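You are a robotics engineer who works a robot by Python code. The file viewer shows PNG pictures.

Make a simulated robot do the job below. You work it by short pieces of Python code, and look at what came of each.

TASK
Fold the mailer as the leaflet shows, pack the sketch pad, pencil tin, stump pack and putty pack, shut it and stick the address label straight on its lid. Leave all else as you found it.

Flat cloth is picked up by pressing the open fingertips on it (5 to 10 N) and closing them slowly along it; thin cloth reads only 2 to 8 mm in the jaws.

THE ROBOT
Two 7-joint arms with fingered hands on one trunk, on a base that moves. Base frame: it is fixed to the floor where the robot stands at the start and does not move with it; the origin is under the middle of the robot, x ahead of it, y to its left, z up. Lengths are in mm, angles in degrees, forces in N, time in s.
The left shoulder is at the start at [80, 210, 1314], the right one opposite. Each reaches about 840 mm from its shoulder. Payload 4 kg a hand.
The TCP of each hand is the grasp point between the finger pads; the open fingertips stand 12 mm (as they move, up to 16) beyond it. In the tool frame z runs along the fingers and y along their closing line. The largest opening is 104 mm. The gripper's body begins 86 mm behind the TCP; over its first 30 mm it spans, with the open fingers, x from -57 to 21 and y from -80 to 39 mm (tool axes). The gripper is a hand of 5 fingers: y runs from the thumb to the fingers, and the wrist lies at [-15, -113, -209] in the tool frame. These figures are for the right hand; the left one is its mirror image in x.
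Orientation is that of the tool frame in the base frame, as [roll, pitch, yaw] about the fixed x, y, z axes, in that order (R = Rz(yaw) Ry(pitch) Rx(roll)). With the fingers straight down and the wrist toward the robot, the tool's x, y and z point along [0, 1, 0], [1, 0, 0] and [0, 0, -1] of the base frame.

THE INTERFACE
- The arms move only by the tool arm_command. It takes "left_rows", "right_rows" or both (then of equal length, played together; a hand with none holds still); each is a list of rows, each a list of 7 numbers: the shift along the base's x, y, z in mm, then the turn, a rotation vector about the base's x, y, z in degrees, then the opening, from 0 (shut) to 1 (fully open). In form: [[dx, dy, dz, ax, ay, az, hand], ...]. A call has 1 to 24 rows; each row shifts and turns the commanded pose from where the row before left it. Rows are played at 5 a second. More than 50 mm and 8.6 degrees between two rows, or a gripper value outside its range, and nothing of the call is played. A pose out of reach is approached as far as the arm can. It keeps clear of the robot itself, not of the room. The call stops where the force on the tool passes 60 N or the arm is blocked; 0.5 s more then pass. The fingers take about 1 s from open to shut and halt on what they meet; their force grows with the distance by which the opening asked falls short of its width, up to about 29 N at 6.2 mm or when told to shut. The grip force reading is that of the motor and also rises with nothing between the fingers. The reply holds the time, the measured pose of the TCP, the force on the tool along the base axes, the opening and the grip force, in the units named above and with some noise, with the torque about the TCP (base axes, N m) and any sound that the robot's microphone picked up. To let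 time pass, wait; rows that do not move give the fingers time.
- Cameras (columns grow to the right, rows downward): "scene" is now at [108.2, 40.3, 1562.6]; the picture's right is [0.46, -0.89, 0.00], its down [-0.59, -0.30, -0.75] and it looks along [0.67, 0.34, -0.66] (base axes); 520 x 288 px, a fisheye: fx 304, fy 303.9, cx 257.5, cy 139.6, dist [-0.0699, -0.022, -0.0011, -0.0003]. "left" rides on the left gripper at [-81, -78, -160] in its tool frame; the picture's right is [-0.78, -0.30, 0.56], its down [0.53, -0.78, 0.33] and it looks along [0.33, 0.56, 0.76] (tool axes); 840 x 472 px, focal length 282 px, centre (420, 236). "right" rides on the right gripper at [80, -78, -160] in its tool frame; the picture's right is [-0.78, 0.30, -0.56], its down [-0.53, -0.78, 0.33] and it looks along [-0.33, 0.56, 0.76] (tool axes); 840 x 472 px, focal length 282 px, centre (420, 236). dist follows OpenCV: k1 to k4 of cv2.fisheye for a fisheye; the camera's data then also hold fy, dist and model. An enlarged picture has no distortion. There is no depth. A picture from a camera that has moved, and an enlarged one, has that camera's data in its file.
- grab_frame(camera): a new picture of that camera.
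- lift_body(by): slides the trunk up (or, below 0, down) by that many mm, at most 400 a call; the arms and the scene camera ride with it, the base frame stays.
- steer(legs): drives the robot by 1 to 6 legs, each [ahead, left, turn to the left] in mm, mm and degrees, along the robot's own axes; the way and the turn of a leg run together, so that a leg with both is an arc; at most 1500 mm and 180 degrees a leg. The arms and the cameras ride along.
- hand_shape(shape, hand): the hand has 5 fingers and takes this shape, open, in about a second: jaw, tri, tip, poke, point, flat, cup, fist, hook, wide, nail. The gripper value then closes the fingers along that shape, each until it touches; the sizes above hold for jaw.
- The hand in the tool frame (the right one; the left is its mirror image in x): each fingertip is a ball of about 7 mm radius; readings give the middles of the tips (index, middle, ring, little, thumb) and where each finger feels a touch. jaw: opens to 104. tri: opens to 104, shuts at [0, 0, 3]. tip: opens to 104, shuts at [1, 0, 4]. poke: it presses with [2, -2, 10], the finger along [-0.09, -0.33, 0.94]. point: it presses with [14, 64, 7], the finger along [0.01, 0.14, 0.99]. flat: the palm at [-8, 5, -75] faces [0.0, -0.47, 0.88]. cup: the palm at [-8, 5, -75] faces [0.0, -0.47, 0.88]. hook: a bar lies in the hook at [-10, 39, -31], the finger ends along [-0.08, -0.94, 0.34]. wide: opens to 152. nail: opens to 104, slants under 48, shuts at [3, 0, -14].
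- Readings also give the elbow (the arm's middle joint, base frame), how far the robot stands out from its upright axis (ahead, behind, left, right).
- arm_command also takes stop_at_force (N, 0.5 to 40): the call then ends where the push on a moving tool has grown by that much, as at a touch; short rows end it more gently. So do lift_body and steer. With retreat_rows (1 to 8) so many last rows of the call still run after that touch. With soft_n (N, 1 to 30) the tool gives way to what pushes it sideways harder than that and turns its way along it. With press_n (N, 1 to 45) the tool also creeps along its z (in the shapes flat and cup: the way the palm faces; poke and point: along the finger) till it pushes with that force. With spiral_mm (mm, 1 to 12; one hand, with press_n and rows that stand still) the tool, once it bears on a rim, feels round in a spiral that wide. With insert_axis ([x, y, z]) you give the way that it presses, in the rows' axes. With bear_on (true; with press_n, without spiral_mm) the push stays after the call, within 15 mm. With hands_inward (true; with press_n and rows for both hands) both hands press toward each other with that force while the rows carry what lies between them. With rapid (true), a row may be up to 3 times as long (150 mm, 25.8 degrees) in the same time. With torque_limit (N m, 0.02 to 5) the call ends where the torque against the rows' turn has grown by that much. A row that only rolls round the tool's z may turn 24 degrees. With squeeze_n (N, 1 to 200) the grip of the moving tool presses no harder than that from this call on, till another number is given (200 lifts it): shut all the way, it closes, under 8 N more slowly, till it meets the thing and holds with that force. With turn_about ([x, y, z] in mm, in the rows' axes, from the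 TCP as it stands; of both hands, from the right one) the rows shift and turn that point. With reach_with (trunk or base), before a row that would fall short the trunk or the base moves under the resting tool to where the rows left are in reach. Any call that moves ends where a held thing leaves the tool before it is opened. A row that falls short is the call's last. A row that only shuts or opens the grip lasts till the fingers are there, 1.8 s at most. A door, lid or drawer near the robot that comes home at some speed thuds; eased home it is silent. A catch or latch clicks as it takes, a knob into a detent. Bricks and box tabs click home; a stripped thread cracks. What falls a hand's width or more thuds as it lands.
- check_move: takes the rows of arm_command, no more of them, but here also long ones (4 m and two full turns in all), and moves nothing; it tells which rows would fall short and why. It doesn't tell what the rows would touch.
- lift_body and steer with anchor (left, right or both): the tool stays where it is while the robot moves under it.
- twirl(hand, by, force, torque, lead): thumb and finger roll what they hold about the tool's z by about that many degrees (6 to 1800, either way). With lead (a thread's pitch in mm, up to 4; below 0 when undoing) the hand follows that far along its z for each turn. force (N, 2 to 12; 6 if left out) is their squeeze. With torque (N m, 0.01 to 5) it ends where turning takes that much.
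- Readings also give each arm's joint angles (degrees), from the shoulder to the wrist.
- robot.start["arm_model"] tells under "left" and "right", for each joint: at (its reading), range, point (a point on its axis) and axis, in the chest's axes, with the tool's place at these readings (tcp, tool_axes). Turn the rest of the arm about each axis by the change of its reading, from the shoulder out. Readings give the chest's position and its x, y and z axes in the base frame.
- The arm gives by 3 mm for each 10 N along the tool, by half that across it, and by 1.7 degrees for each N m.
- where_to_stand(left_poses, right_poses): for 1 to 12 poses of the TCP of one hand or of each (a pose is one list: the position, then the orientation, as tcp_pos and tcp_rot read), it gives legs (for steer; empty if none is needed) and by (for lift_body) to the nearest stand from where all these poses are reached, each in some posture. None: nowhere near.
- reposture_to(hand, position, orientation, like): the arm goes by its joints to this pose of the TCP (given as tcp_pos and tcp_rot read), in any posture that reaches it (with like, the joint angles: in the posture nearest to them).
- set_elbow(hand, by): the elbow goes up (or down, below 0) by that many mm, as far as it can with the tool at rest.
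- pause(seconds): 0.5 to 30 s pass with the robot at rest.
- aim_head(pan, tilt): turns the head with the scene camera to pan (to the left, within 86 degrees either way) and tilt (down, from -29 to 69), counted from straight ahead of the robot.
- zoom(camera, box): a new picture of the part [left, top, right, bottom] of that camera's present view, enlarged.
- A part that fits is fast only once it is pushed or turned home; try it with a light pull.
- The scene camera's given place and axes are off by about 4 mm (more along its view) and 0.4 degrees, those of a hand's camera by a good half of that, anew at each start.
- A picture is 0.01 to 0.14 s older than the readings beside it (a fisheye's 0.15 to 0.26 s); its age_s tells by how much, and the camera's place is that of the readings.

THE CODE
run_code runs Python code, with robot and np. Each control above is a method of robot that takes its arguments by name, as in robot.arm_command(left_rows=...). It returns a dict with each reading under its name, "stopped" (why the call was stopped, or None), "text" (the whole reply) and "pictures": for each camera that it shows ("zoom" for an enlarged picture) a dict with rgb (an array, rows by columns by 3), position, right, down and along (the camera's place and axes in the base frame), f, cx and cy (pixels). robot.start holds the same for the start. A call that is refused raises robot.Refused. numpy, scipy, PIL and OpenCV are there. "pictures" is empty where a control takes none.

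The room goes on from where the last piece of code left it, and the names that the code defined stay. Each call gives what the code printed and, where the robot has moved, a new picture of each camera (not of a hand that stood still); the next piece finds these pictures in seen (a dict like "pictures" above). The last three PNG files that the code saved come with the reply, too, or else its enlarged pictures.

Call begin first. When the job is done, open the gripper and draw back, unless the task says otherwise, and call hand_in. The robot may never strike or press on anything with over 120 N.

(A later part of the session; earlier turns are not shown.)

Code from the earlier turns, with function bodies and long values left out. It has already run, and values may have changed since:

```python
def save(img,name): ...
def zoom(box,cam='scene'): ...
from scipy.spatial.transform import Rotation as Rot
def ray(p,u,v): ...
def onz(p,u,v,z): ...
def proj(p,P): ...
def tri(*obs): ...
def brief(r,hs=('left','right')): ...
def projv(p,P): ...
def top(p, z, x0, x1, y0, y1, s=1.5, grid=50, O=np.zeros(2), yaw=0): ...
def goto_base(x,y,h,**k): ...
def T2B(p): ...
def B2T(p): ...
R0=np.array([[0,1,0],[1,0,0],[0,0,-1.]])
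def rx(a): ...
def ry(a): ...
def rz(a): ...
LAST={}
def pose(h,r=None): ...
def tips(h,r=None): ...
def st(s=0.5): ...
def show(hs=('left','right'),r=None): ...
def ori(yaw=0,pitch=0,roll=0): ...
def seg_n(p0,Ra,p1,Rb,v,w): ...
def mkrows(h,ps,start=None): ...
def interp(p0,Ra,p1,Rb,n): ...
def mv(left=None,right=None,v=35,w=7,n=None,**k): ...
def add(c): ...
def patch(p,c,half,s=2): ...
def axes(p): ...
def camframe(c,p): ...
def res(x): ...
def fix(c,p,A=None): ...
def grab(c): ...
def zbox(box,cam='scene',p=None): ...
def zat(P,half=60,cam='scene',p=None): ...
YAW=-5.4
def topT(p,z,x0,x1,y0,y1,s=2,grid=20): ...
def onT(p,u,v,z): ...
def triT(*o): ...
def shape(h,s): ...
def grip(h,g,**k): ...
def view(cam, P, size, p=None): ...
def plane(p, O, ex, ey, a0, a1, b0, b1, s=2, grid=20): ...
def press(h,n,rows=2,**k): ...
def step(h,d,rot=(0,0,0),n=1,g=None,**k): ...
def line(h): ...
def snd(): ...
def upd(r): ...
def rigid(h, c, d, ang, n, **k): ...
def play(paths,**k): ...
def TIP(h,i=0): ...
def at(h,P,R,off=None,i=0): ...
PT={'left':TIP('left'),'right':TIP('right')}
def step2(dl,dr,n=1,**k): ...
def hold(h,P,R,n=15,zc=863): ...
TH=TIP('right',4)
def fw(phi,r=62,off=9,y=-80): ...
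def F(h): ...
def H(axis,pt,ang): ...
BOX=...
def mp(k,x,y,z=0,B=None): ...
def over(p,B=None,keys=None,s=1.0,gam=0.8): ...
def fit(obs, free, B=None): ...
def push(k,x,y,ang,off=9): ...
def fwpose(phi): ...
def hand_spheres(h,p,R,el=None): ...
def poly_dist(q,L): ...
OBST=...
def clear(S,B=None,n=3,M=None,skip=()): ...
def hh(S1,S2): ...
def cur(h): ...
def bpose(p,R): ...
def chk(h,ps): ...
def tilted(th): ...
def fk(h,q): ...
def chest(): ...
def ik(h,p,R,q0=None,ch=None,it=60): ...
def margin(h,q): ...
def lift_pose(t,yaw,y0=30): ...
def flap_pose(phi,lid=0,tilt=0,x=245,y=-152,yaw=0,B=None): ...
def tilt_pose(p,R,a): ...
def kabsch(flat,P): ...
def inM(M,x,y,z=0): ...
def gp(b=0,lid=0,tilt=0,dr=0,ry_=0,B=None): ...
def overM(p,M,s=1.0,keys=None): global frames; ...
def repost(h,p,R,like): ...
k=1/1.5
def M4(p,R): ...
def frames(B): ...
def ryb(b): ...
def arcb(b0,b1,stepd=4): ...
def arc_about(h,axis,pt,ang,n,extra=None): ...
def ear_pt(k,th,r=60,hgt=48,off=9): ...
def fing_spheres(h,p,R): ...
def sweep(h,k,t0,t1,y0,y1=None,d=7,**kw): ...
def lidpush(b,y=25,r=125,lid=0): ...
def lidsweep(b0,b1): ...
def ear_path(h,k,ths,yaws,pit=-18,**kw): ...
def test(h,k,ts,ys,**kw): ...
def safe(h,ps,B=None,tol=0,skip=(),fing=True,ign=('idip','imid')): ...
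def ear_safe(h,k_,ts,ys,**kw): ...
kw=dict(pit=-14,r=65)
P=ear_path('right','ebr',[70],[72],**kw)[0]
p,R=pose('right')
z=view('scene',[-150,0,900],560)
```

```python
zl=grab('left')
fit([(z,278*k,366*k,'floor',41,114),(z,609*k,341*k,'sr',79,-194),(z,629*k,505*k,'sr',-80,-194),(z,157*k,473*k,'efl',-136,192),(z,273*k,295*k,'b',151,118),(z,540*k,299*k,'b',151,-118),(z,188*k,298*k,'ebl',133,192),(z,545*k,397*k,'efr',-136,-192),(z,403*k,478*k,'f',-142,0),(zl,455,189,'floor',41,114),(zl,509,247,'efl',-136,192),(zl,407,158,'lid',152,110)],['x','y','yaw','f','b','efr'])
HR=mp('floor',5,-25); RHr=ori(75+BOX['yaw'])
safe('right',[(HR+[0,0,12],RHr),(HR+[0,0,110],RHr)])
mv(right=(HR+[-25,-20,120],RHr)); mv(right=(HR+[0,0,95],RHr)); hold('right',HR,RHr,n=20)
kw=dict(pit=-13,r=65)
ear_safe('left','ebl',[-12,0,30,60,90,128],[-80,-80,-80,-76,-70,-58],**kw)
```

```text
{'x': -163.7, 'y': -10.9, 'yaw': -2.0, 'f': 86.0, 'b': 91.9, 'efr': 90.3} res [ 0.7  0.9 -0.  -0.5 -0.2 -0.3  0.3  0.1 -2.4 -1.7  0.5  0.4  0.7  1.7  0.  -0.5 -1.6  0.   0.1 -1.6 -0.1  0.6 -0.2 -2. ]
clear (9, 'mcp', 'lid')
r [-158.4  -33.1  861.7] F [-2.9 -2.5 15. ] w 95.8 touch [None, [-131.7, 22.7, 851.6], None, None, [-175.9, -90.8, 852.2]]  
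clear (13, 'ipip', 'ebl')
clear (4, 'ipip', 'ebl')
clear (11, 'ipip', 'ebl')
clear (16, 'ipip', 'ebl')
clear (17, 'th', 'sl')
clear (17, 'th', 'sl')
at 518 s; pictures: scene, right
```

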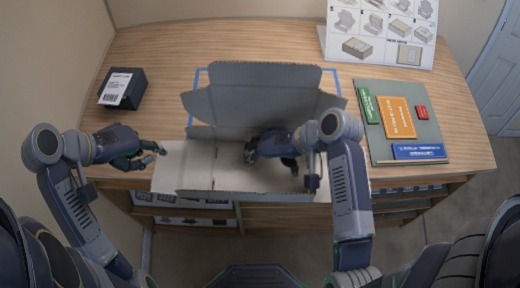

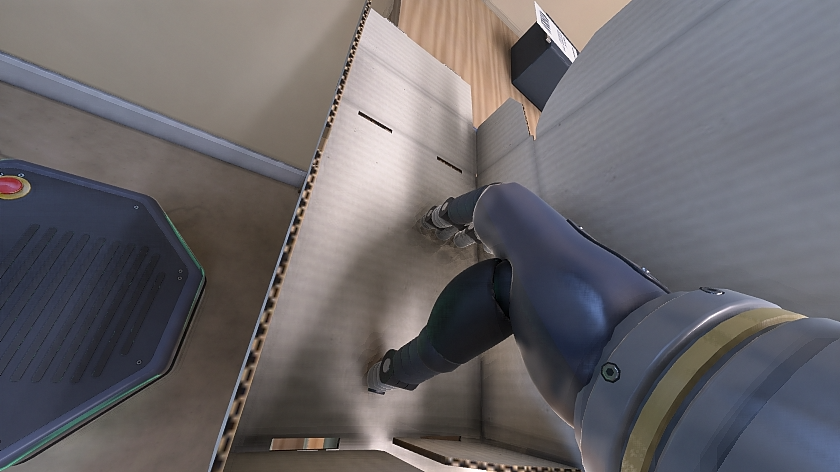

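```python
P=ear_path('left','ebl',[-18],[-80],**kw)[0]
mv(left=(P[0]+[-60,50,110],P[1])); mv(left=(P[0]+[0,40,50],P[1])); mv(left=(P[0]+[0,35,10],P[1]),v=20); mv(left=P,v=10); line('left')
sweep('left','ebl',-18,45,-80,-78,d=5,**kw)
BOX['ebl']=45
z=view('scene',mp('floor',20,120,60),340); save(over(z,s=1.5),'t.png')
```

```text
l [-47.9 224.8 852.1] F [0.1 0.  0.1] w 0.2 touch None  
ebl 45 l [-113.5  222.3  846. ] F [1.7 0.6 0.1] w 0.2 touch [[-121.0, 153.1, 856.0], None, None, None, None]
at 532 s; pictures: scene, left, t.png
```

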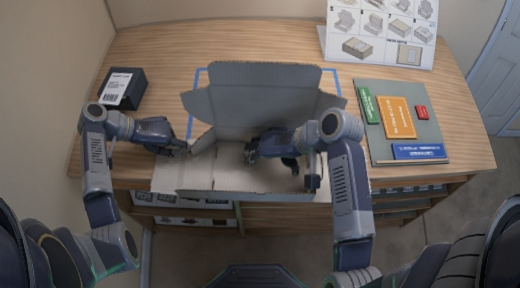

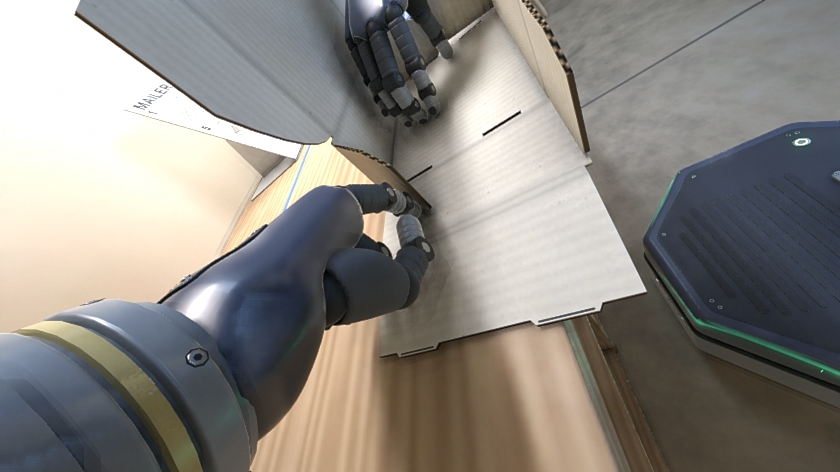

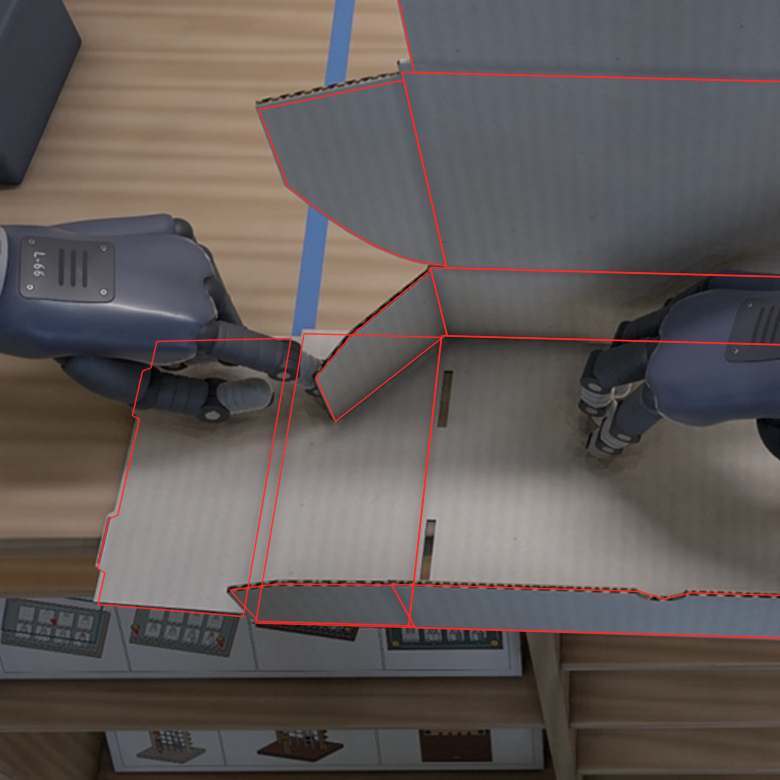

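```python
sweep('left','ebl',45,118,-78,-60,**kw); st(1)
sweep('left','ebl',118,50,-60,-75,**kw)
BOX['ebl']=90
ear_safe('left','efl',[-14,0,30,60,90,124],[-80,-80,-75,-70,-62,-53],**kw)
p,R=pose('left'); mv(left=(p+[0,55,25],R))
P=ear_path('left','efl',[-14],[-80],**kw)[0]
mv(left=(P[0]+[0,45,25],P[1])); mv(left=P,v=10); line('left')
sweep('left','efl',-14,45,-80,-73,d=5,**kw)
BOX['efl']=45
z=view('scene',mp('floor',0,120,40),300); save(over(z,s=1.5),'t.png')
```

```text
ebl 118 l [-160.9  142.7  848.6] F [-0.2  0.7  0.7] w 95.7 touch [[-138.4, 76.6, 859.8], None, None, None, None]  
ebl 50 l [-125.2  217.9  849.3] F [ 0.7 -0.5  0.1] w 0.1 touch None  
clear (14, 'ipip', 'efl')
clear (3, 'ipip', 'efl')
clear (11, 'ipip', 'efl')
clear (17, 'ipip', 'efl')
clear (18, 'ipip', 'efl')
clear (8, 'th', 'efl')
l [-258.   235.5  847.1] F [-0.   0.2  0.2] w 0.1 touch None  
efl 45 l [-200.9  223.3  854.2] F [-1.1  0.6  0.9] w 96.2 touch [[-192.9, 155.4, 864.1], None, None, None, None]
at 551 s; pictures: scene, left, t.png
```

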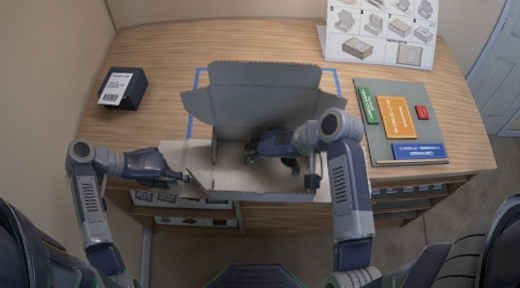

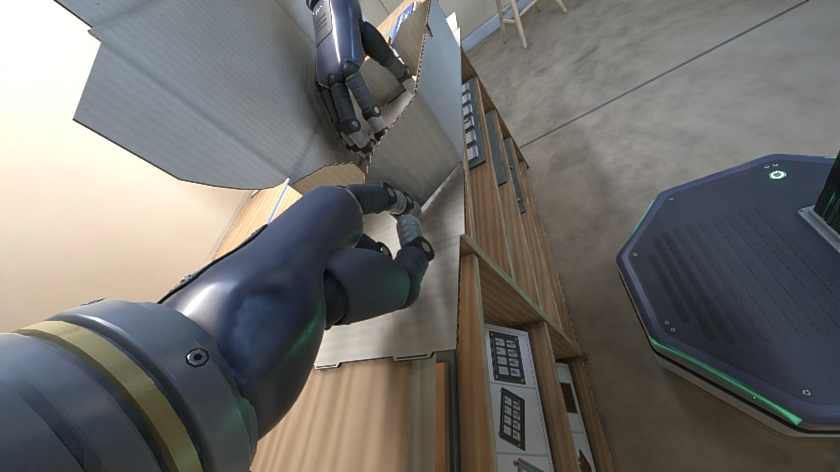

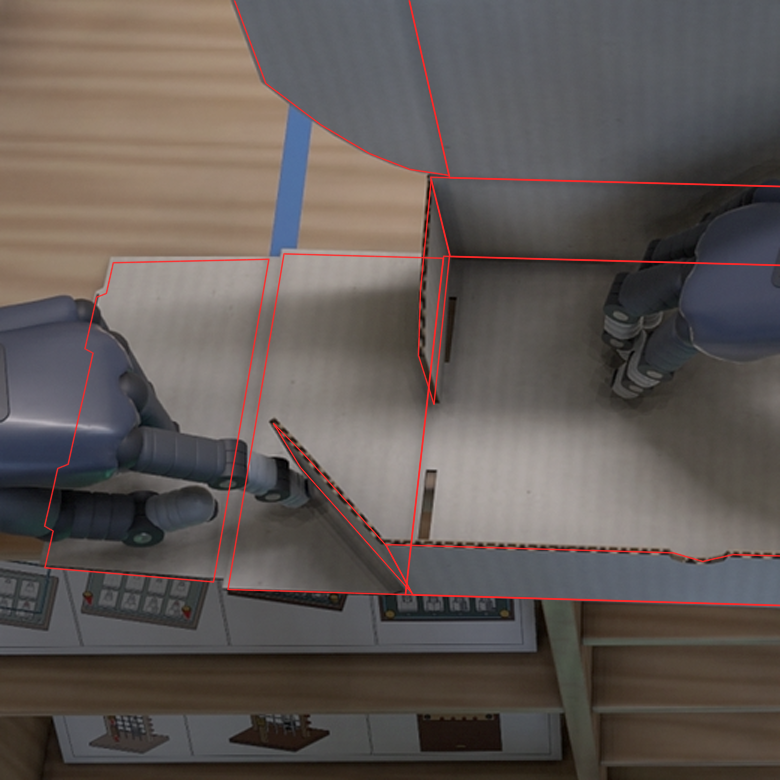

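```python
sweep('left','efl',45,121,-73,-54,**kw); st(1)
sweep('left','efl',121,55,-54,-72,**kw)
BOX.update(efl=90,ebl=91)
z=view('scene',mp('floor',0,120,40),260); save(over(z,s=1.5),'t.png')
```

```text
efl 121 l [-207.2  139.3  854.9] F [ 0.2  1.  -0.7] w 96.2 touch [[-186.3, 74.1, 868.1], None, None, None, None]  
efl 55 l [-193.1  214.9  851.8] F [-0.2  0.2  0.2] w 96.0 touch None
at 562 s; pictures: scene, left, t.png
```

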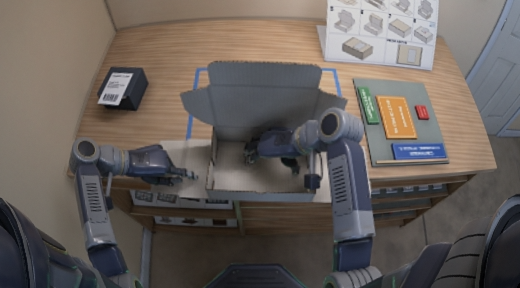

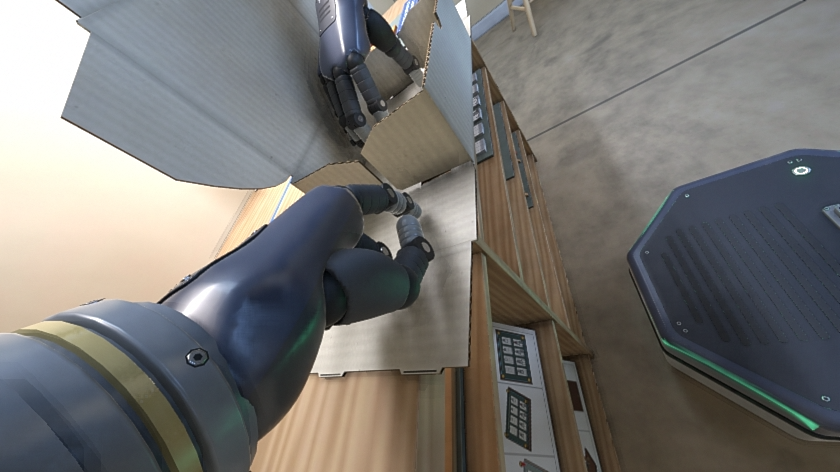

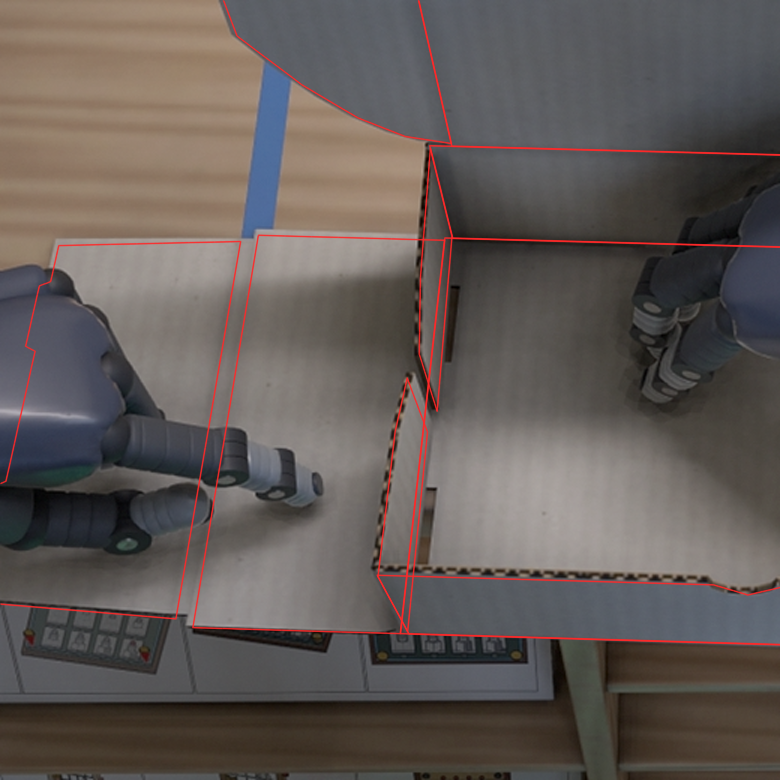

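```python
def lidpushL(b,y=98,r=125): 
    return at('left',mp('lid',80+r,y,8.5,{**BOX,'b':b,'lid':0}),ori(-45,-30,0),PT['left'])
p,R=pose('left'); up=(p+[0,20,110],R)
safe('left',[up]+interp(*up,*lidpushL(104),4)); safe('left',[lidpushL(87)],B={**BOX,'b':87})
mv(left=up); mv(left=lidpushL(104)); 
play({'left':[lidpushL(b) for b in np.linspace(104,87,8)]+[lidpushL(87)]*3}); line('left')
mv(left=lidpushL(104),v=15); mv(left=([-215,300,980],ori(-75,-20,0)))
shape('left','nail'); grip('left',0.45); st(); THL=TIP('left',4); print(THL,LAST['left_joint angles'])
BOX['b']=88
z=view('scene',mp('floor',0,90,90),460); zl=grab('left'); save(over(z,s=1.5),'t.png'); save(over(zl),'t2.png')
```

```text
clear (31, 'cur', 'dl')
clear (7, 'cur', 'dl')
l [-112.2  133.4  944. ] F [-0.7 -0.4  0.8] w 96.0 touch None  
[ -1.2 -31.9 -14. ] [82.1, 24.7, -47.9, 91.4, 79.5, -112.5, -83.3]
at 579 s; pictures: scene, left, t.png, t2.png
```

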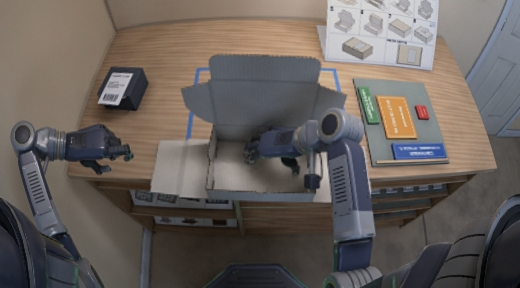

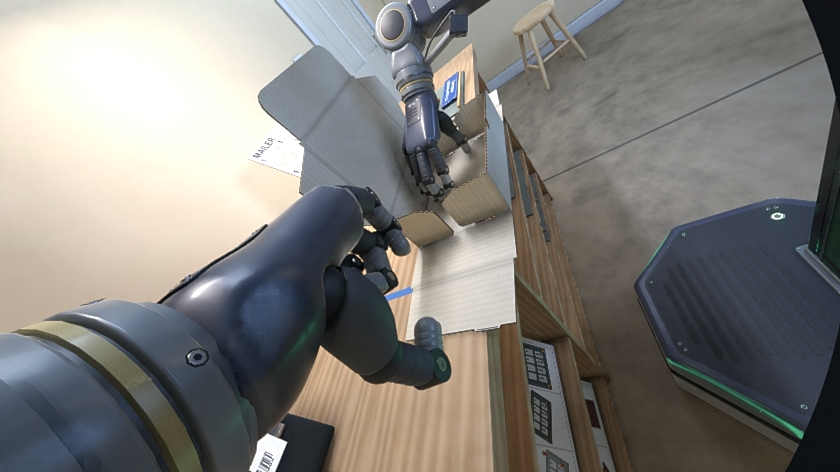

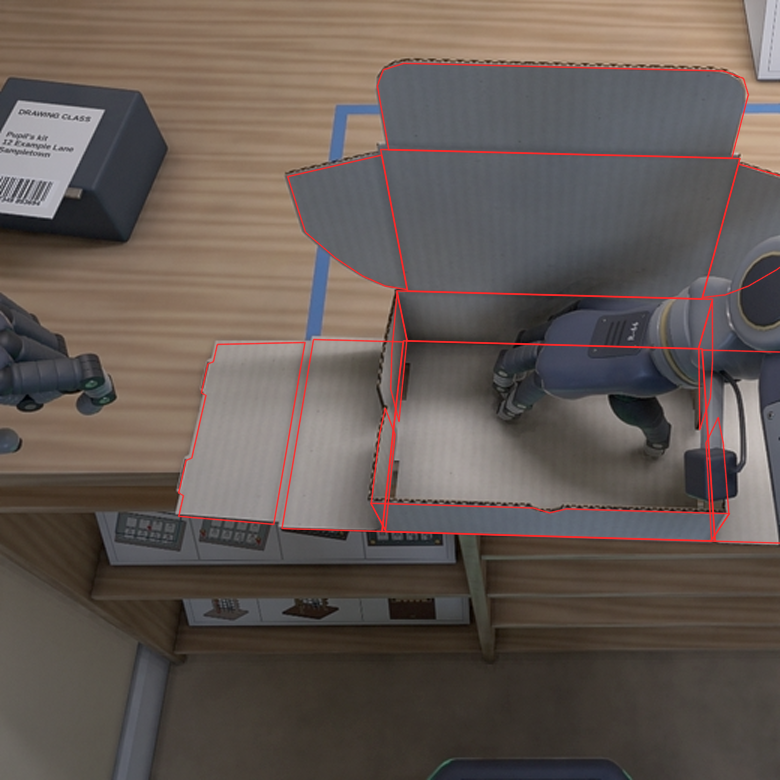

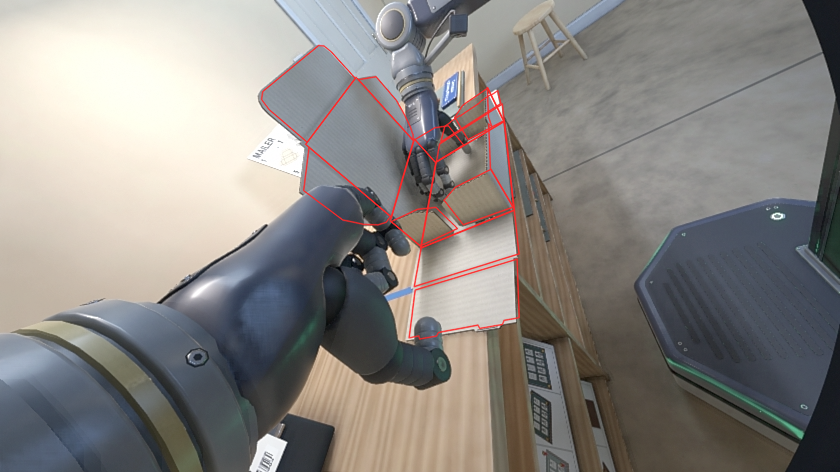

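```python
fit([(z,378*k,388*k,'ebl',133,192)],['ebl'])
s=grab('scene'); print([onT(s,*uv,849) for uv in [(116,32),(68,175)]], cur('left')[0][0])
mv(left=([-200,230,960],ori(-72,-13,0)))
shape('left','point')
P=ear_path('left','ebl',[55],[-75],**kw)[0]
mv(left=(P[0]+[0,15,60],P[1])); mv(left=P,v=15)
sweep('left','ebl',55,127,-75,-58,**kw); st(1)
sweep('left','ebl',127,50,-58,-75,**kw)
BOX['ebl']=90
z=view('scene',mp('floor',0,120,40),260); save(over(z,s=1.5),'t.png')
```

```text
{'ebl': 84.2} res [ 0.  -0.2]
[array([415.4, 556. , 849. ]), array([-192.6,  545.1,  849. ])] [-246.9  470.7 1139.9]
ebl 127 l [-156.   134.8  853.9] F [-0.3  1.3 -0.4] w 0.2 touch [[-132.1, 70.0, 863.6], None, None, None, None]  
ebl 50 l [-121.4  216.1  851.1] F [-0.1 -0.   0.2] w 0.2 touch None
at 597 s; pictures: scene, left, t.png
```

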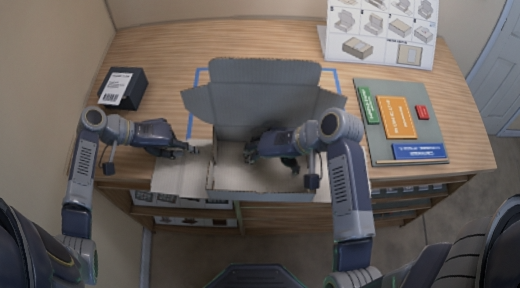

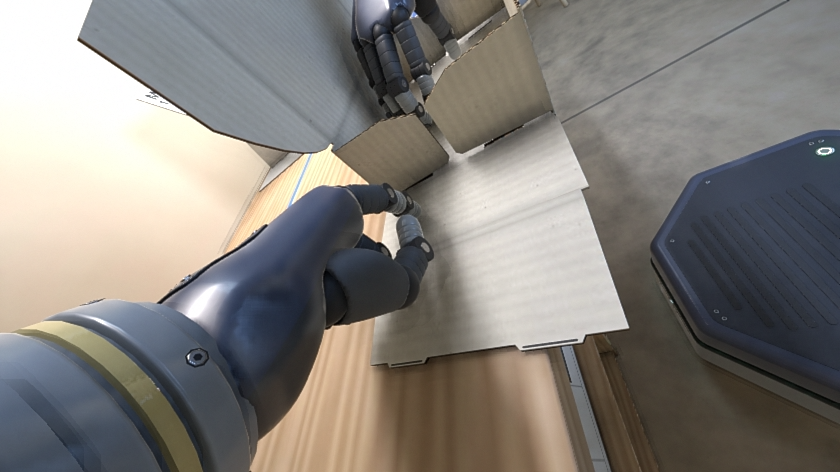

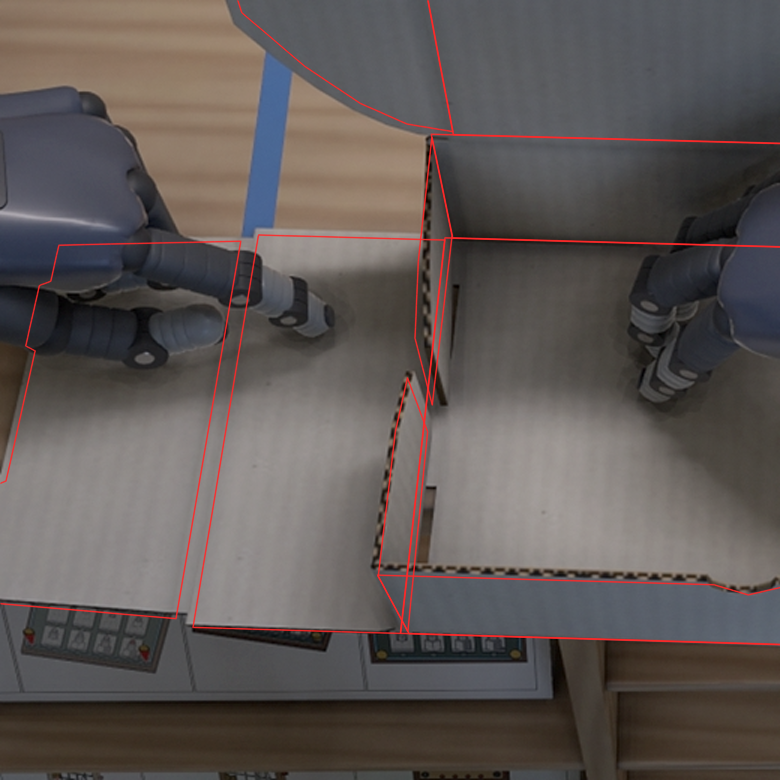

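```python
BOX.update(ebl=93.5,b=89.5); OBST['wallL']=([-2000,545,0],[500,900,3000]); OBST['disp']=([-20,325,849],[150,470,930])
def nail_spheres(h,p,R):
    m=-1 if h=='left' else 1
    S=[(1,-55,-22,9,'thIP'),(1,-56,-40,9,'thprox'),(3,-55,-55,11,'thMCP'),(5,-45,-80,15,'thmeta'),(0.4,31,-14,7,'itip'),(2,45,-20,8,'idip2'),(4,57,-44,9,'ipip'),
       (-9,30,-31,9,'cur'),(-9,2,-32,8,'cur'),(-9,-10,-52,8,'cur'),(-25,27,-36,9,'cur'),(-25,0,-38,8,'cur'),(-40,20,-45,9,'cur'),(-40,0,-45,8,'cur')]
    return [(p+R@np.array([m*x,y,z]),r,n) for x,y,z,r,n in S]
def side_state(n,s,d): return {**BOX,'s'+n:s,'p'+n:d/2,'i'+n:d/2}
def side_pose(n,s,d,x=-60,r=259,off=9,yaw=85,pit=None):
    sg=1 if n=='l' else -1; h='left' if n=='l' else 'right'
    pit=(-30+np.clip((s+d-45)/5,0,22)) if pit is None else pit
    return at(h,mp('i'+n,x,sg*r,-off,side_state(n,s,d)),ori(BOX['yaw']-sg*yaw,pit),THL if n=='l' else TH)
def side_test(n,L,**kw):
    h='left' if n=='l' else 'right'; o='right' if n=='l' else 'left'; q=None
    for s,d in L:
        P=side_pose(n,s,d,**kw); q,e,el=ik(h,*P,q0=q); S=hand_spheres(h,*P,el)+nail_spheres(h,*P)
        print(s,d,P[0],round(e),margin(h,q),clear(S,B=side_state(n,max(s,0),d),n=3),hh(S,cur(o)))
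p,R=pose('left'); mv(left=(p+[-30,40,70],R))
shape('left','nail'); grip('left',0.45)
side_test('l',[(-2,0),(20,0),(45,0),(70,0),(90,0),(90,45),(90,90),(90,115)])
```

```text
-2 0 [-211.7  215.1  841. ] 0 15 [(9, 'thprox', 'il'), (12, 'itip', 'sl'), (13, 'thIP', 'table')] (185, 'ipip', 'mcp')
20 0 [-211.9  210.2  893.6] 0 11 [(13, 'thIP', 'il'), (33, 'thIP', 'table'), (38, 'itip', 'sl')] (177, 'idip2', 'mcp')
45 0 [-212.9  181.4  946. ] 0 10 [(17, 'cur', 'il'), (63, 'itip', 'sl'), (65, 'itip', 'efl')] (155, 'idip2', 'mcp')
70 0 [-214.5  133.   978.4] 0 14 [(12, 'cur', 'il'), (68, 'thIP', 'sl'), (74, 'itip', 'efl')] (122, 'idip2', 'mcp')
90 0 [-216.1   86.4  987.4] 0 20 [(10, 'cur', 'il'), (62, 'thIP', 'sl'), (65, 'thIP', 'efl')] (94, 'itip', 'mcp')
90 45 [-217.8   40.6  970.7] 0 28 [(13, 'cur', 'il'), (48, 'thIP', 'sl'), (49, 'thIP', 'efl')] (52, 'idip2', 'palm')
90 90 [-218.7   15.6  928.2] 0 34 [(3, 'thIP', 'il'), (19, 'thIP', 'f'), (31, 'thIP', 'efl')] (16, 'cur', 'palm')
90 115 [-218.6   16.4  901.5] 0 35 [(-7, 'thIP', 'il'), (12, 'thIP', 'f'), (23, 'thprox', 'efl')] (3, 'cur', 'mcp')
at 603 s; pictures: scene, left
```

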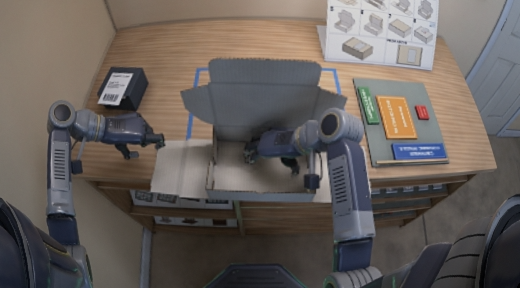

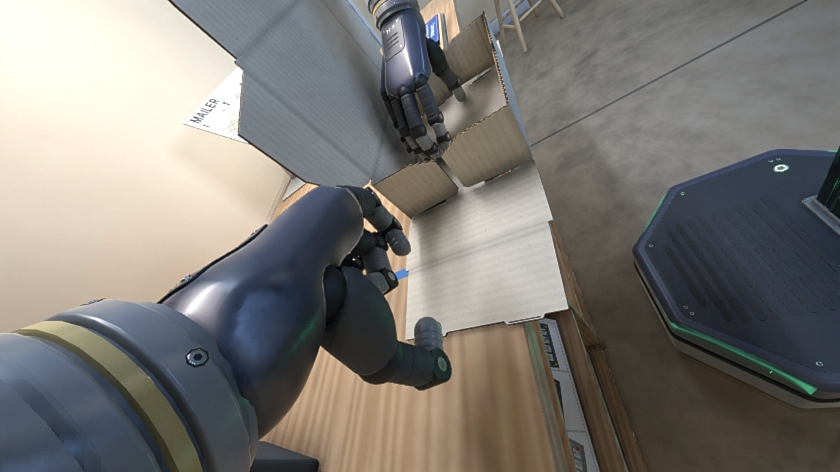

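```python
HR=mp('floor',8,-60); RHr=ori(48+BOX['yaw'])
safe('right',[(HR+[0,0,12],RHr)])
step('right',[0,0,22]); grip('right',0.6); mv(right=(HR+[0,0,25],RHr),v=15); hold('right',HR,RHr,n=24)
P=side_pose('l',-2,0)
mv(left=(P[0]+[0,36,50],P[1])); mv(left=(P[0]+[0,36,-3],P[1]),v=15); mv(left=P,v=8); line('left'); print(tips('left')[4])
def side_sweep(n,a,b,dd=5,**kw):
    h='left' if n=='l' else 'right'; N=int(np.ceil((abs(a[0]-b[0])+abs(a[1]-b[1]))/dd))
    ps=[side_pose(n,*(np.array(a)+(np.array(b)-np.array(a))*t),**kw) for t in np.linspace(0,1,N+1)[1:]]
    play({h:ps+[ps[-1]]*3}); print(b,end=' '); line(h)
side_sweep('l',(-2,0),(15,0),dd=3); side_sweep('l',(15,0),(45,0))
BOX.update(side_state('l',45,0))
z=view('scene',mp('floor',0,130,60),380); save(over(z,s=1.5),'t.png')
```

```text
clear (11, 'mcp', 'lid')
r [-156.3  -71.3  864.6] F [-0.4 -1.9 21.1] w 62.7 touch [[-134.8, -35.2, 853.0], [-125.7, -51.3, 852.7], None, None, [-190.8, -102.3, 853.6]]  
l [-212.9  216.   843.2] F [-0.4  0.7  0.1] w 46.4 touch [None, None, None, None, [-207.9, 268.4, 849.8]]  
[-215.8  249.7  840.7]
(15, 0) l [-212.1  212.4  881.6] F [ 0.5  0.2 -0.7] w 46.5 touch [None, None, None, None, [-215.4, 244.3, 884.8]]  
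(45, 0) l [-214.2  181.3  944.9] F [ 0.   0.  -0.1] w 46.2 touch [None, None, None, None, [-217.0, 209.1, 945.4]]
at 621 s; pictures: scene, right, left, t.png
```

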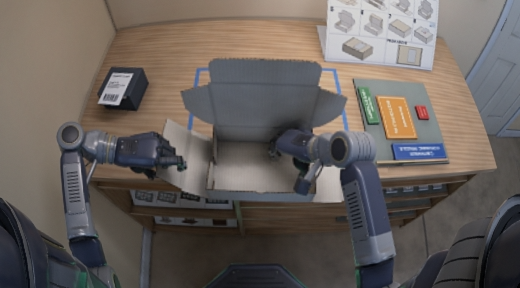

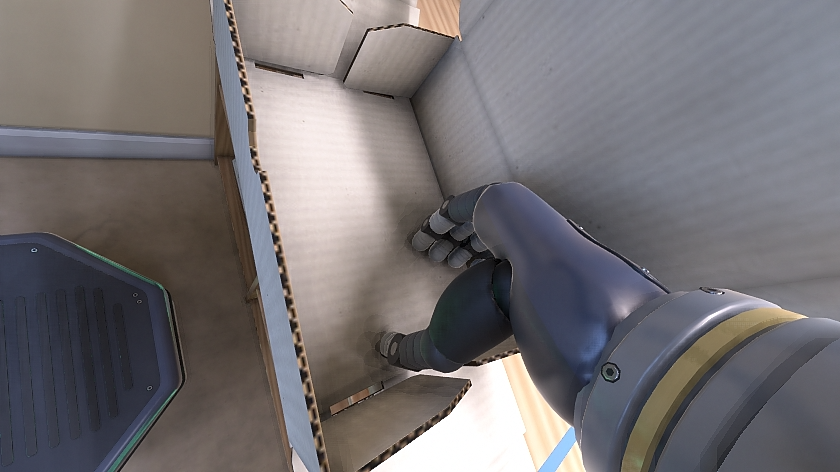

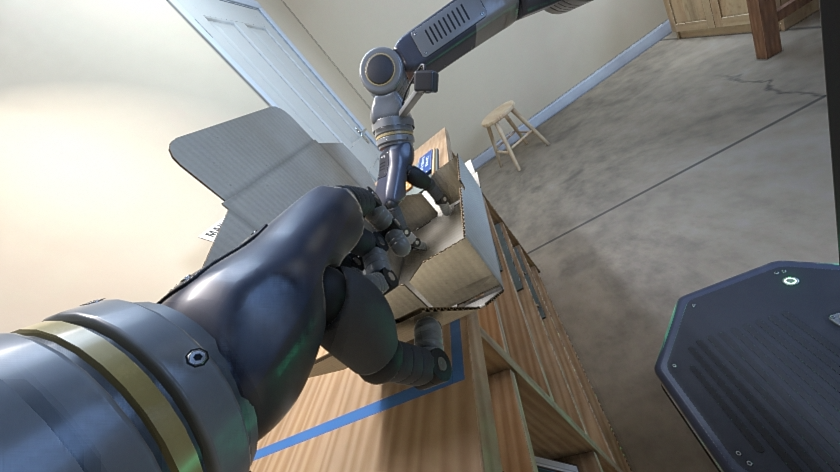

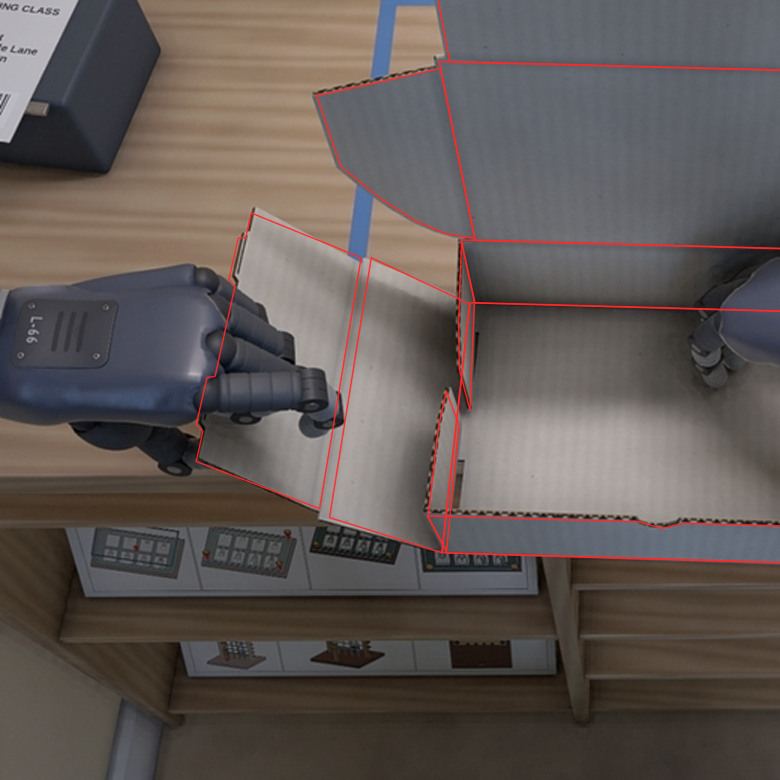

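```python
side_sweep('l',(45,0),(85,10),r=257); side_sweep('l',(85,10),(90,45),r=256)
BOX.update(side_state('l',90,45))
z=view('scene',mp('floor',0,110,70),280); save(over(z,s=1.5),'t.png'); zr=view('right',mp('floor',0,110,60),260); save(over(zr),'t2.png')
```

```text
(85, 10) l [-215.    87.3  984.5] F [ 0.4  1.6 -0.6] w 46.2 touch [None, None, None, None, [-213.0, 114.2, 982.1]]  
(90, 45) l [-216.7   44.1  968.1] F [-0.5  1.2  1.9] w 46.3 touch [None, None, None, None, [-215.9, 70.5, 968.6]]
at 626 s; pictures: scene, left, t.png, t2.png
```

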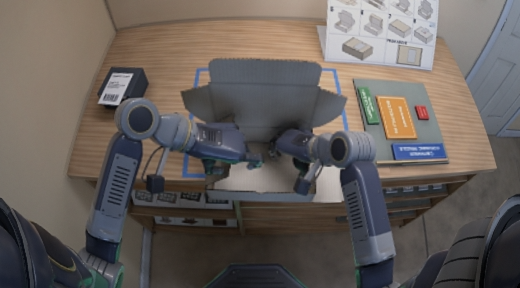

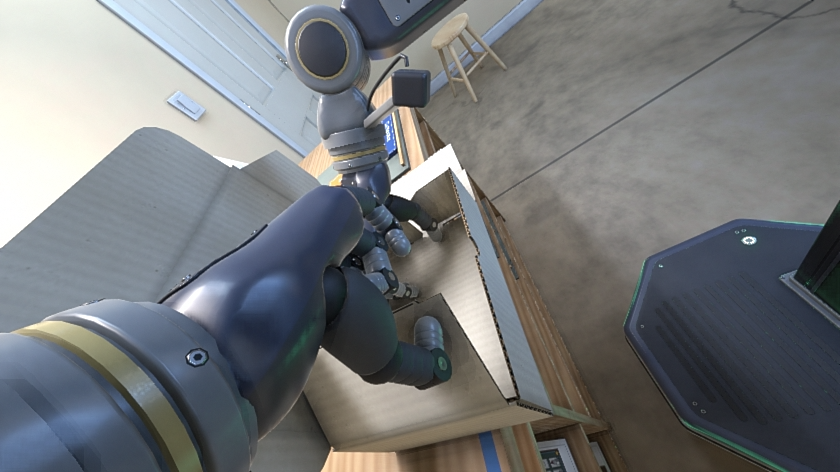

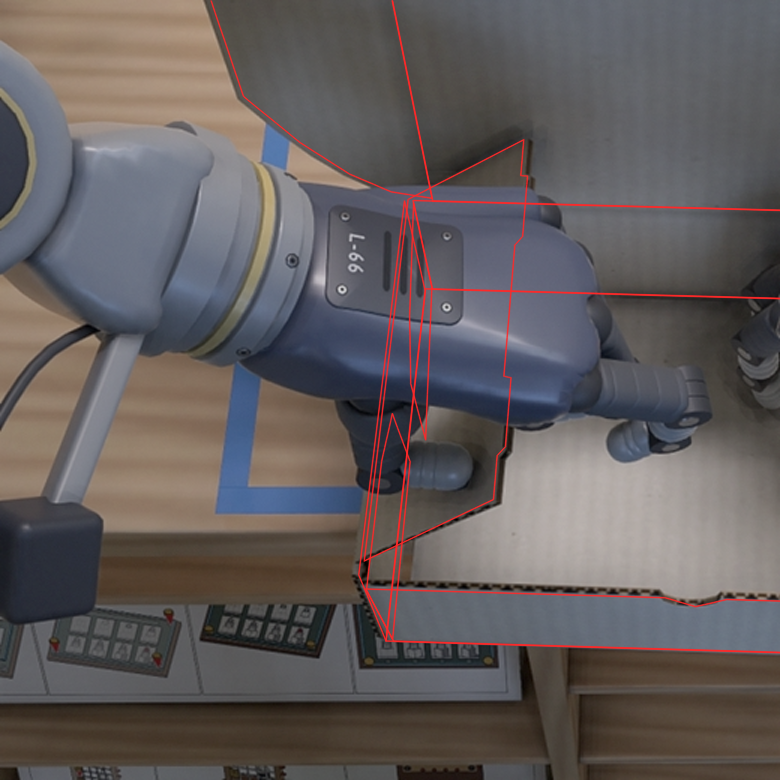

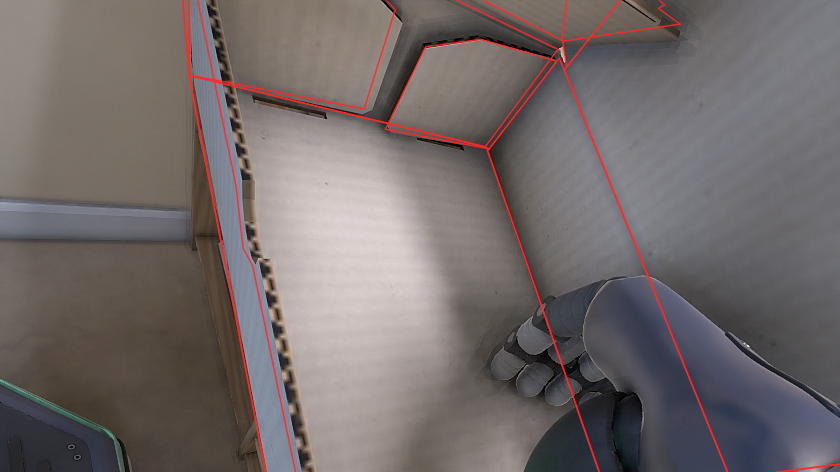

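```python
for d,pit in ((70,-5),(90,3),(110,15),(120,22)): side_test('l',[(90,d)],pit=pit,r=256,x=-52)
ps=[side_pose('l',90,d,r=256,x=np.interp(d,[45,70],[-60,-52]),pit=np.interp(d,[45,70,90,112],[-12,-5,3,16])) for d in np.linspace(45,112,14)[1:]]
play({'left':ps+[ps[-1]]*3}); line('left')
BOX.update(side_state('l',90,112))
zl=grab('left'); save(over(zl),'t3.png'); zr=view('right',mp('floor',0,90,50),260); save(over(zr),'t2.png')
```

```text
90 70 [-210.3   26.1  945.6] 0 31 [(12, 'thIP', 'il'), (38, 'thIP', 'efl'), (38, 'thIP', 'sl')] (42, 'ipip', 'palm')
90 90 [-210.7   20.7  921.9] 0 32 [(8, 'thIP', 'il'), (29, 'thIP', 'f'), (32, 'thIP', 'efl')] (29, 'ipip', 'palm')
90 110 [-210.9   24.2  895.4] 0 30 [(4, 'thIP', 'il'), (22, 'thIP', 'f'), (28, 'thIP', 'efl')] (18, 'mcp', 'mcp')
90 120 [-211.    29.4  882.4] 0 28 [(3, 'thIP', 'il'), (21, 'thIP', 'f'), (24, 'idip2', 'floor')] (9, 'mcp', 'mcp')
l [-212.    25.5  893.4] F [ 0.8 -0.5  1.4] w 46.7 touch [None, None, None, None, [-211.1, 49.0, 905.9]]
at 630 s; pictures: scene, left, t3.png, t2.png
```

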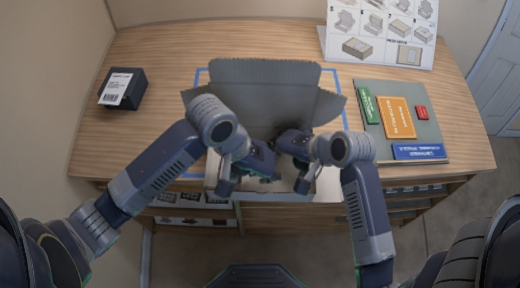

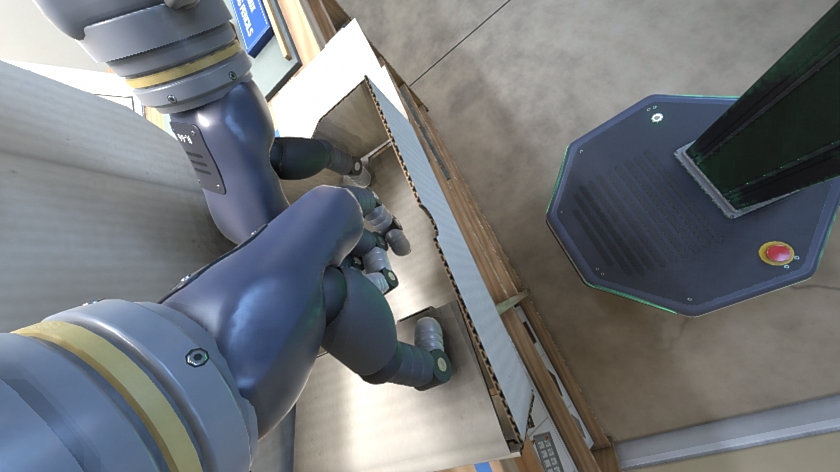

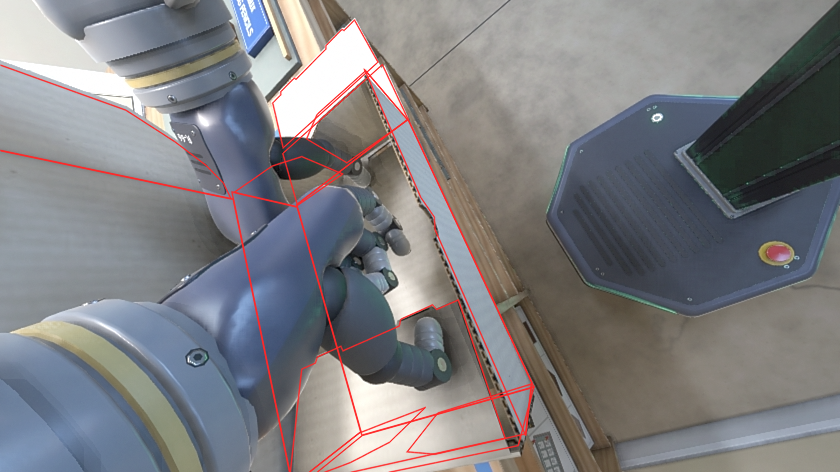

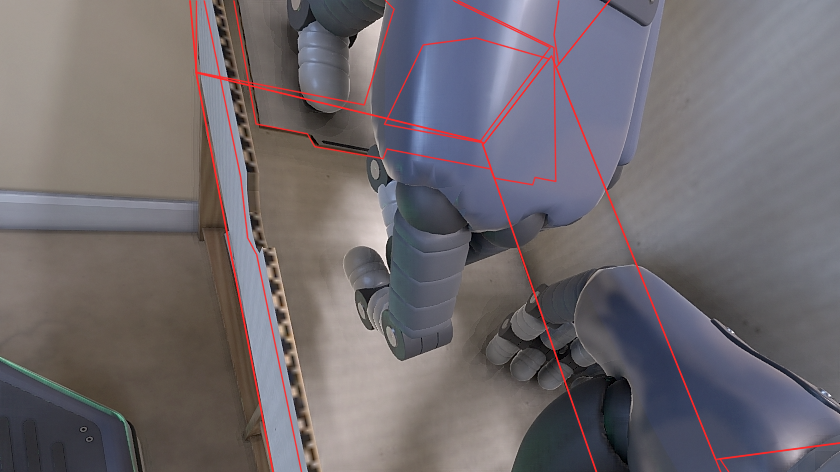

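```python
st(1.5)
ps=[side_pose('l',90,d,r=256,x=-55,pit=np.interp(d,[20,45,70,90,112],[-17,-12,-5,3,16])) for d in np.linspace(112,20,14)[1:]]
play({'left':ps+[ps[-1]]*2}); line('left')
side_sweep('l',(90,20),(68,10),r=256,x=-55)
p,R=pose('left'); mv(left=(p+[-20,60,30],R))
BOX.update(side_state('l',60,70))
z=view('scene',mp('floor',0,110,70),300); zl=view('left',mp('floor',-40,120,70),300); save(over(z,s=1.5),'t.png'); save(over(zl),'t2.png')
```

```text
l [-211.    65.4  983.5] F [-0.3  0.4 -0.1] w 46.7 touch None  
(68, 10) l [-210.   126.   974.8] F [ 0.5 -0.8 -0.5] w 46.7 touch None
at 638 s; pictures: scene, left, t.png, t2.png
```

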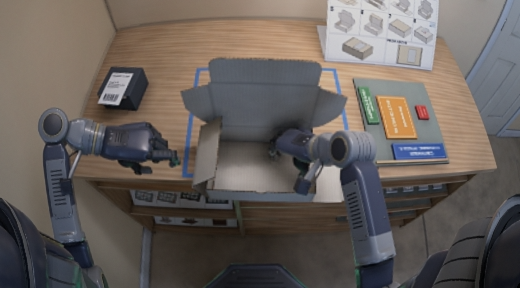

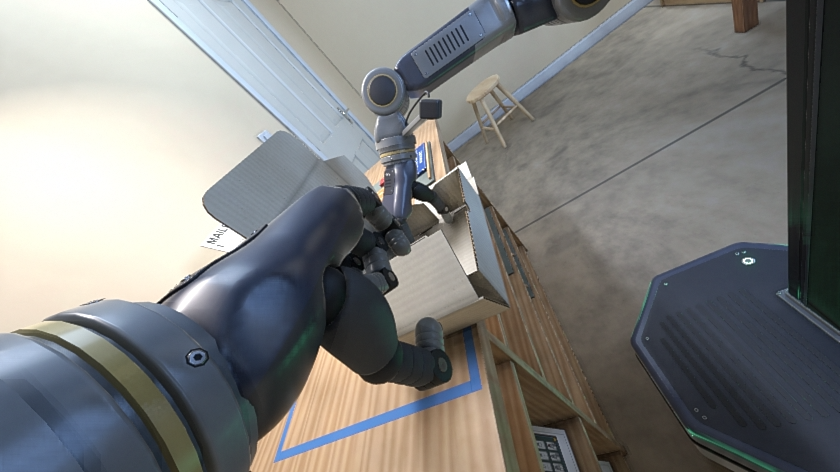

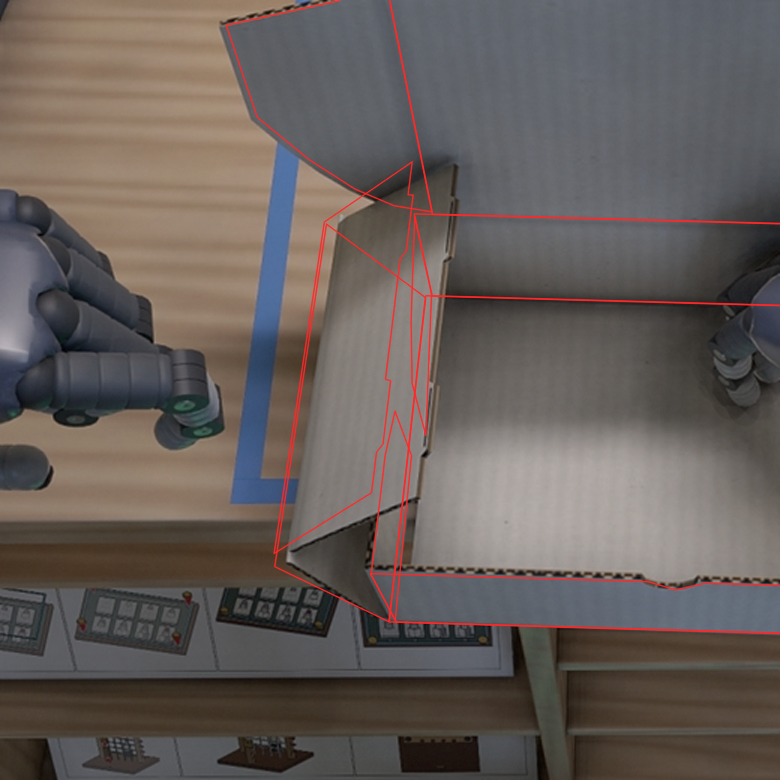

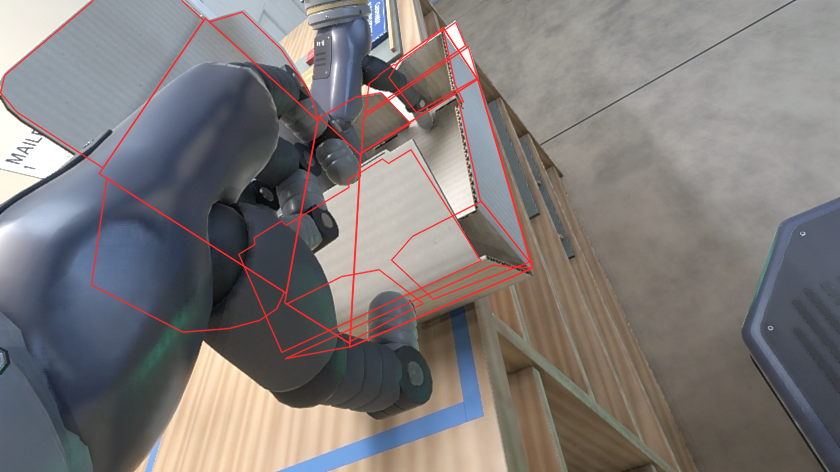

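```python
fit([(z,418*k,497*k,'il',-73,271),(z,456*k,165*k,'il',72,271),(z,290*k,563*k,'sl',-80,194),(zl,413,139,'il',-73,271),(zl,486,257,'il',-77,200.5)],['sl','pl','il'])
s0,d0=BOX['sl'],BOX['pl']+BOX['il']
def jaw_pose(n,s,d,rt=None,rf=47,x=-14,extra=0.0,dz=0):
    sg=1 if n=='l' else -1; B=side_state(n,s,d)
    rt=np.interp(d,[90,135,180],[50,40,27]) if rt is None else rt
    a=mp('s'+n,x,sg*(121+rt),-8.5-extra,B); b=mp('i'+n,x,sg*(200.5+rf),-8.5-extra,B)
    yv=(b-a)/np.linalg.norm(b-a); xv=frames(B)['floor'][:3,0]*(1 if n=='l' else -1); zv=np.cross(xv,yv)
    R=np.array([xv,yv,zv]).T; w=np.linalg.norm(b-a)-14
    return ((a+b)/2-zv*3+[0,0,dz],R,float(np.clip(w/104,0,1)))
for s,d in [(s0,d0),(90,85),(90,110),(90,135),(90,160),(90,180)]:
    P=jaw_pose('l',s,d); q,e,el=ik('left',P[0],P[1]); S=hand_spheres('left',P[0],P[1],el)
    print(round(s),round(d),P[0],Rot.from_matrix(P[1]@R0.T).as_euler('ZYX',degrees=True),round(P[2]*104),round(e),margin('left',q),clear(S,B=side_state('l',s,d),n=2),hh(S,cur('right')))
```

```text
{'sl': 65.4, 'pl': 17.6, 'il': 58.7} res [-2.6  2.6 -4.2  4.7 -1.2  0.3  3.7  1.9 -9.9 -6.9]
65 76 [-173.   126.   927.5] [-92.  -64.8   0. ] 60 0 10 [(11, 'wrist', 'table'), (46, 'mcp', 'dl')] (211, 'mcp', 'mcp')
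90 85 [-174.2   91.2  923.7] [-92.  -34.4   0. ] 57 0 27 [(36, 'palm', 'dl'), (43, 'mcp', 'lid')] (146, 'mcp', 'mcp')
90 110 [-174.2   89.6  910.9] [-92.  -20.8  -0. ] 51 0 30 [(34, 'palm', 'dl'), (41, 'mcp', 'lid')] (123, 'mcp', 'mcp')
90 135 [-174.1   92.6  898.1] [-92.   -8.7  -0. ] 40 0 32 [(34, 'palm', 'dl'), (37, 'palm', 'lid')] (105, 'mcp', 'mcp')
90 160 [-173.9   99.5  886.8] [-92.   -0.1   0. ] 25 0 32 [(34, 'palm', 'dl'), (35, 'palm', 'il')] (96, 'mcp', 'mcp')
90 180 [-173.6  107.1  880.5] [-92.    2.4   0. ] 10 0 32 [(30, 'mcp', 'il'), (30, 'palm', 'sl')] (99, 'mcp', 'mcp')
at 638 s; pictures: none, as the robot has not moved
```

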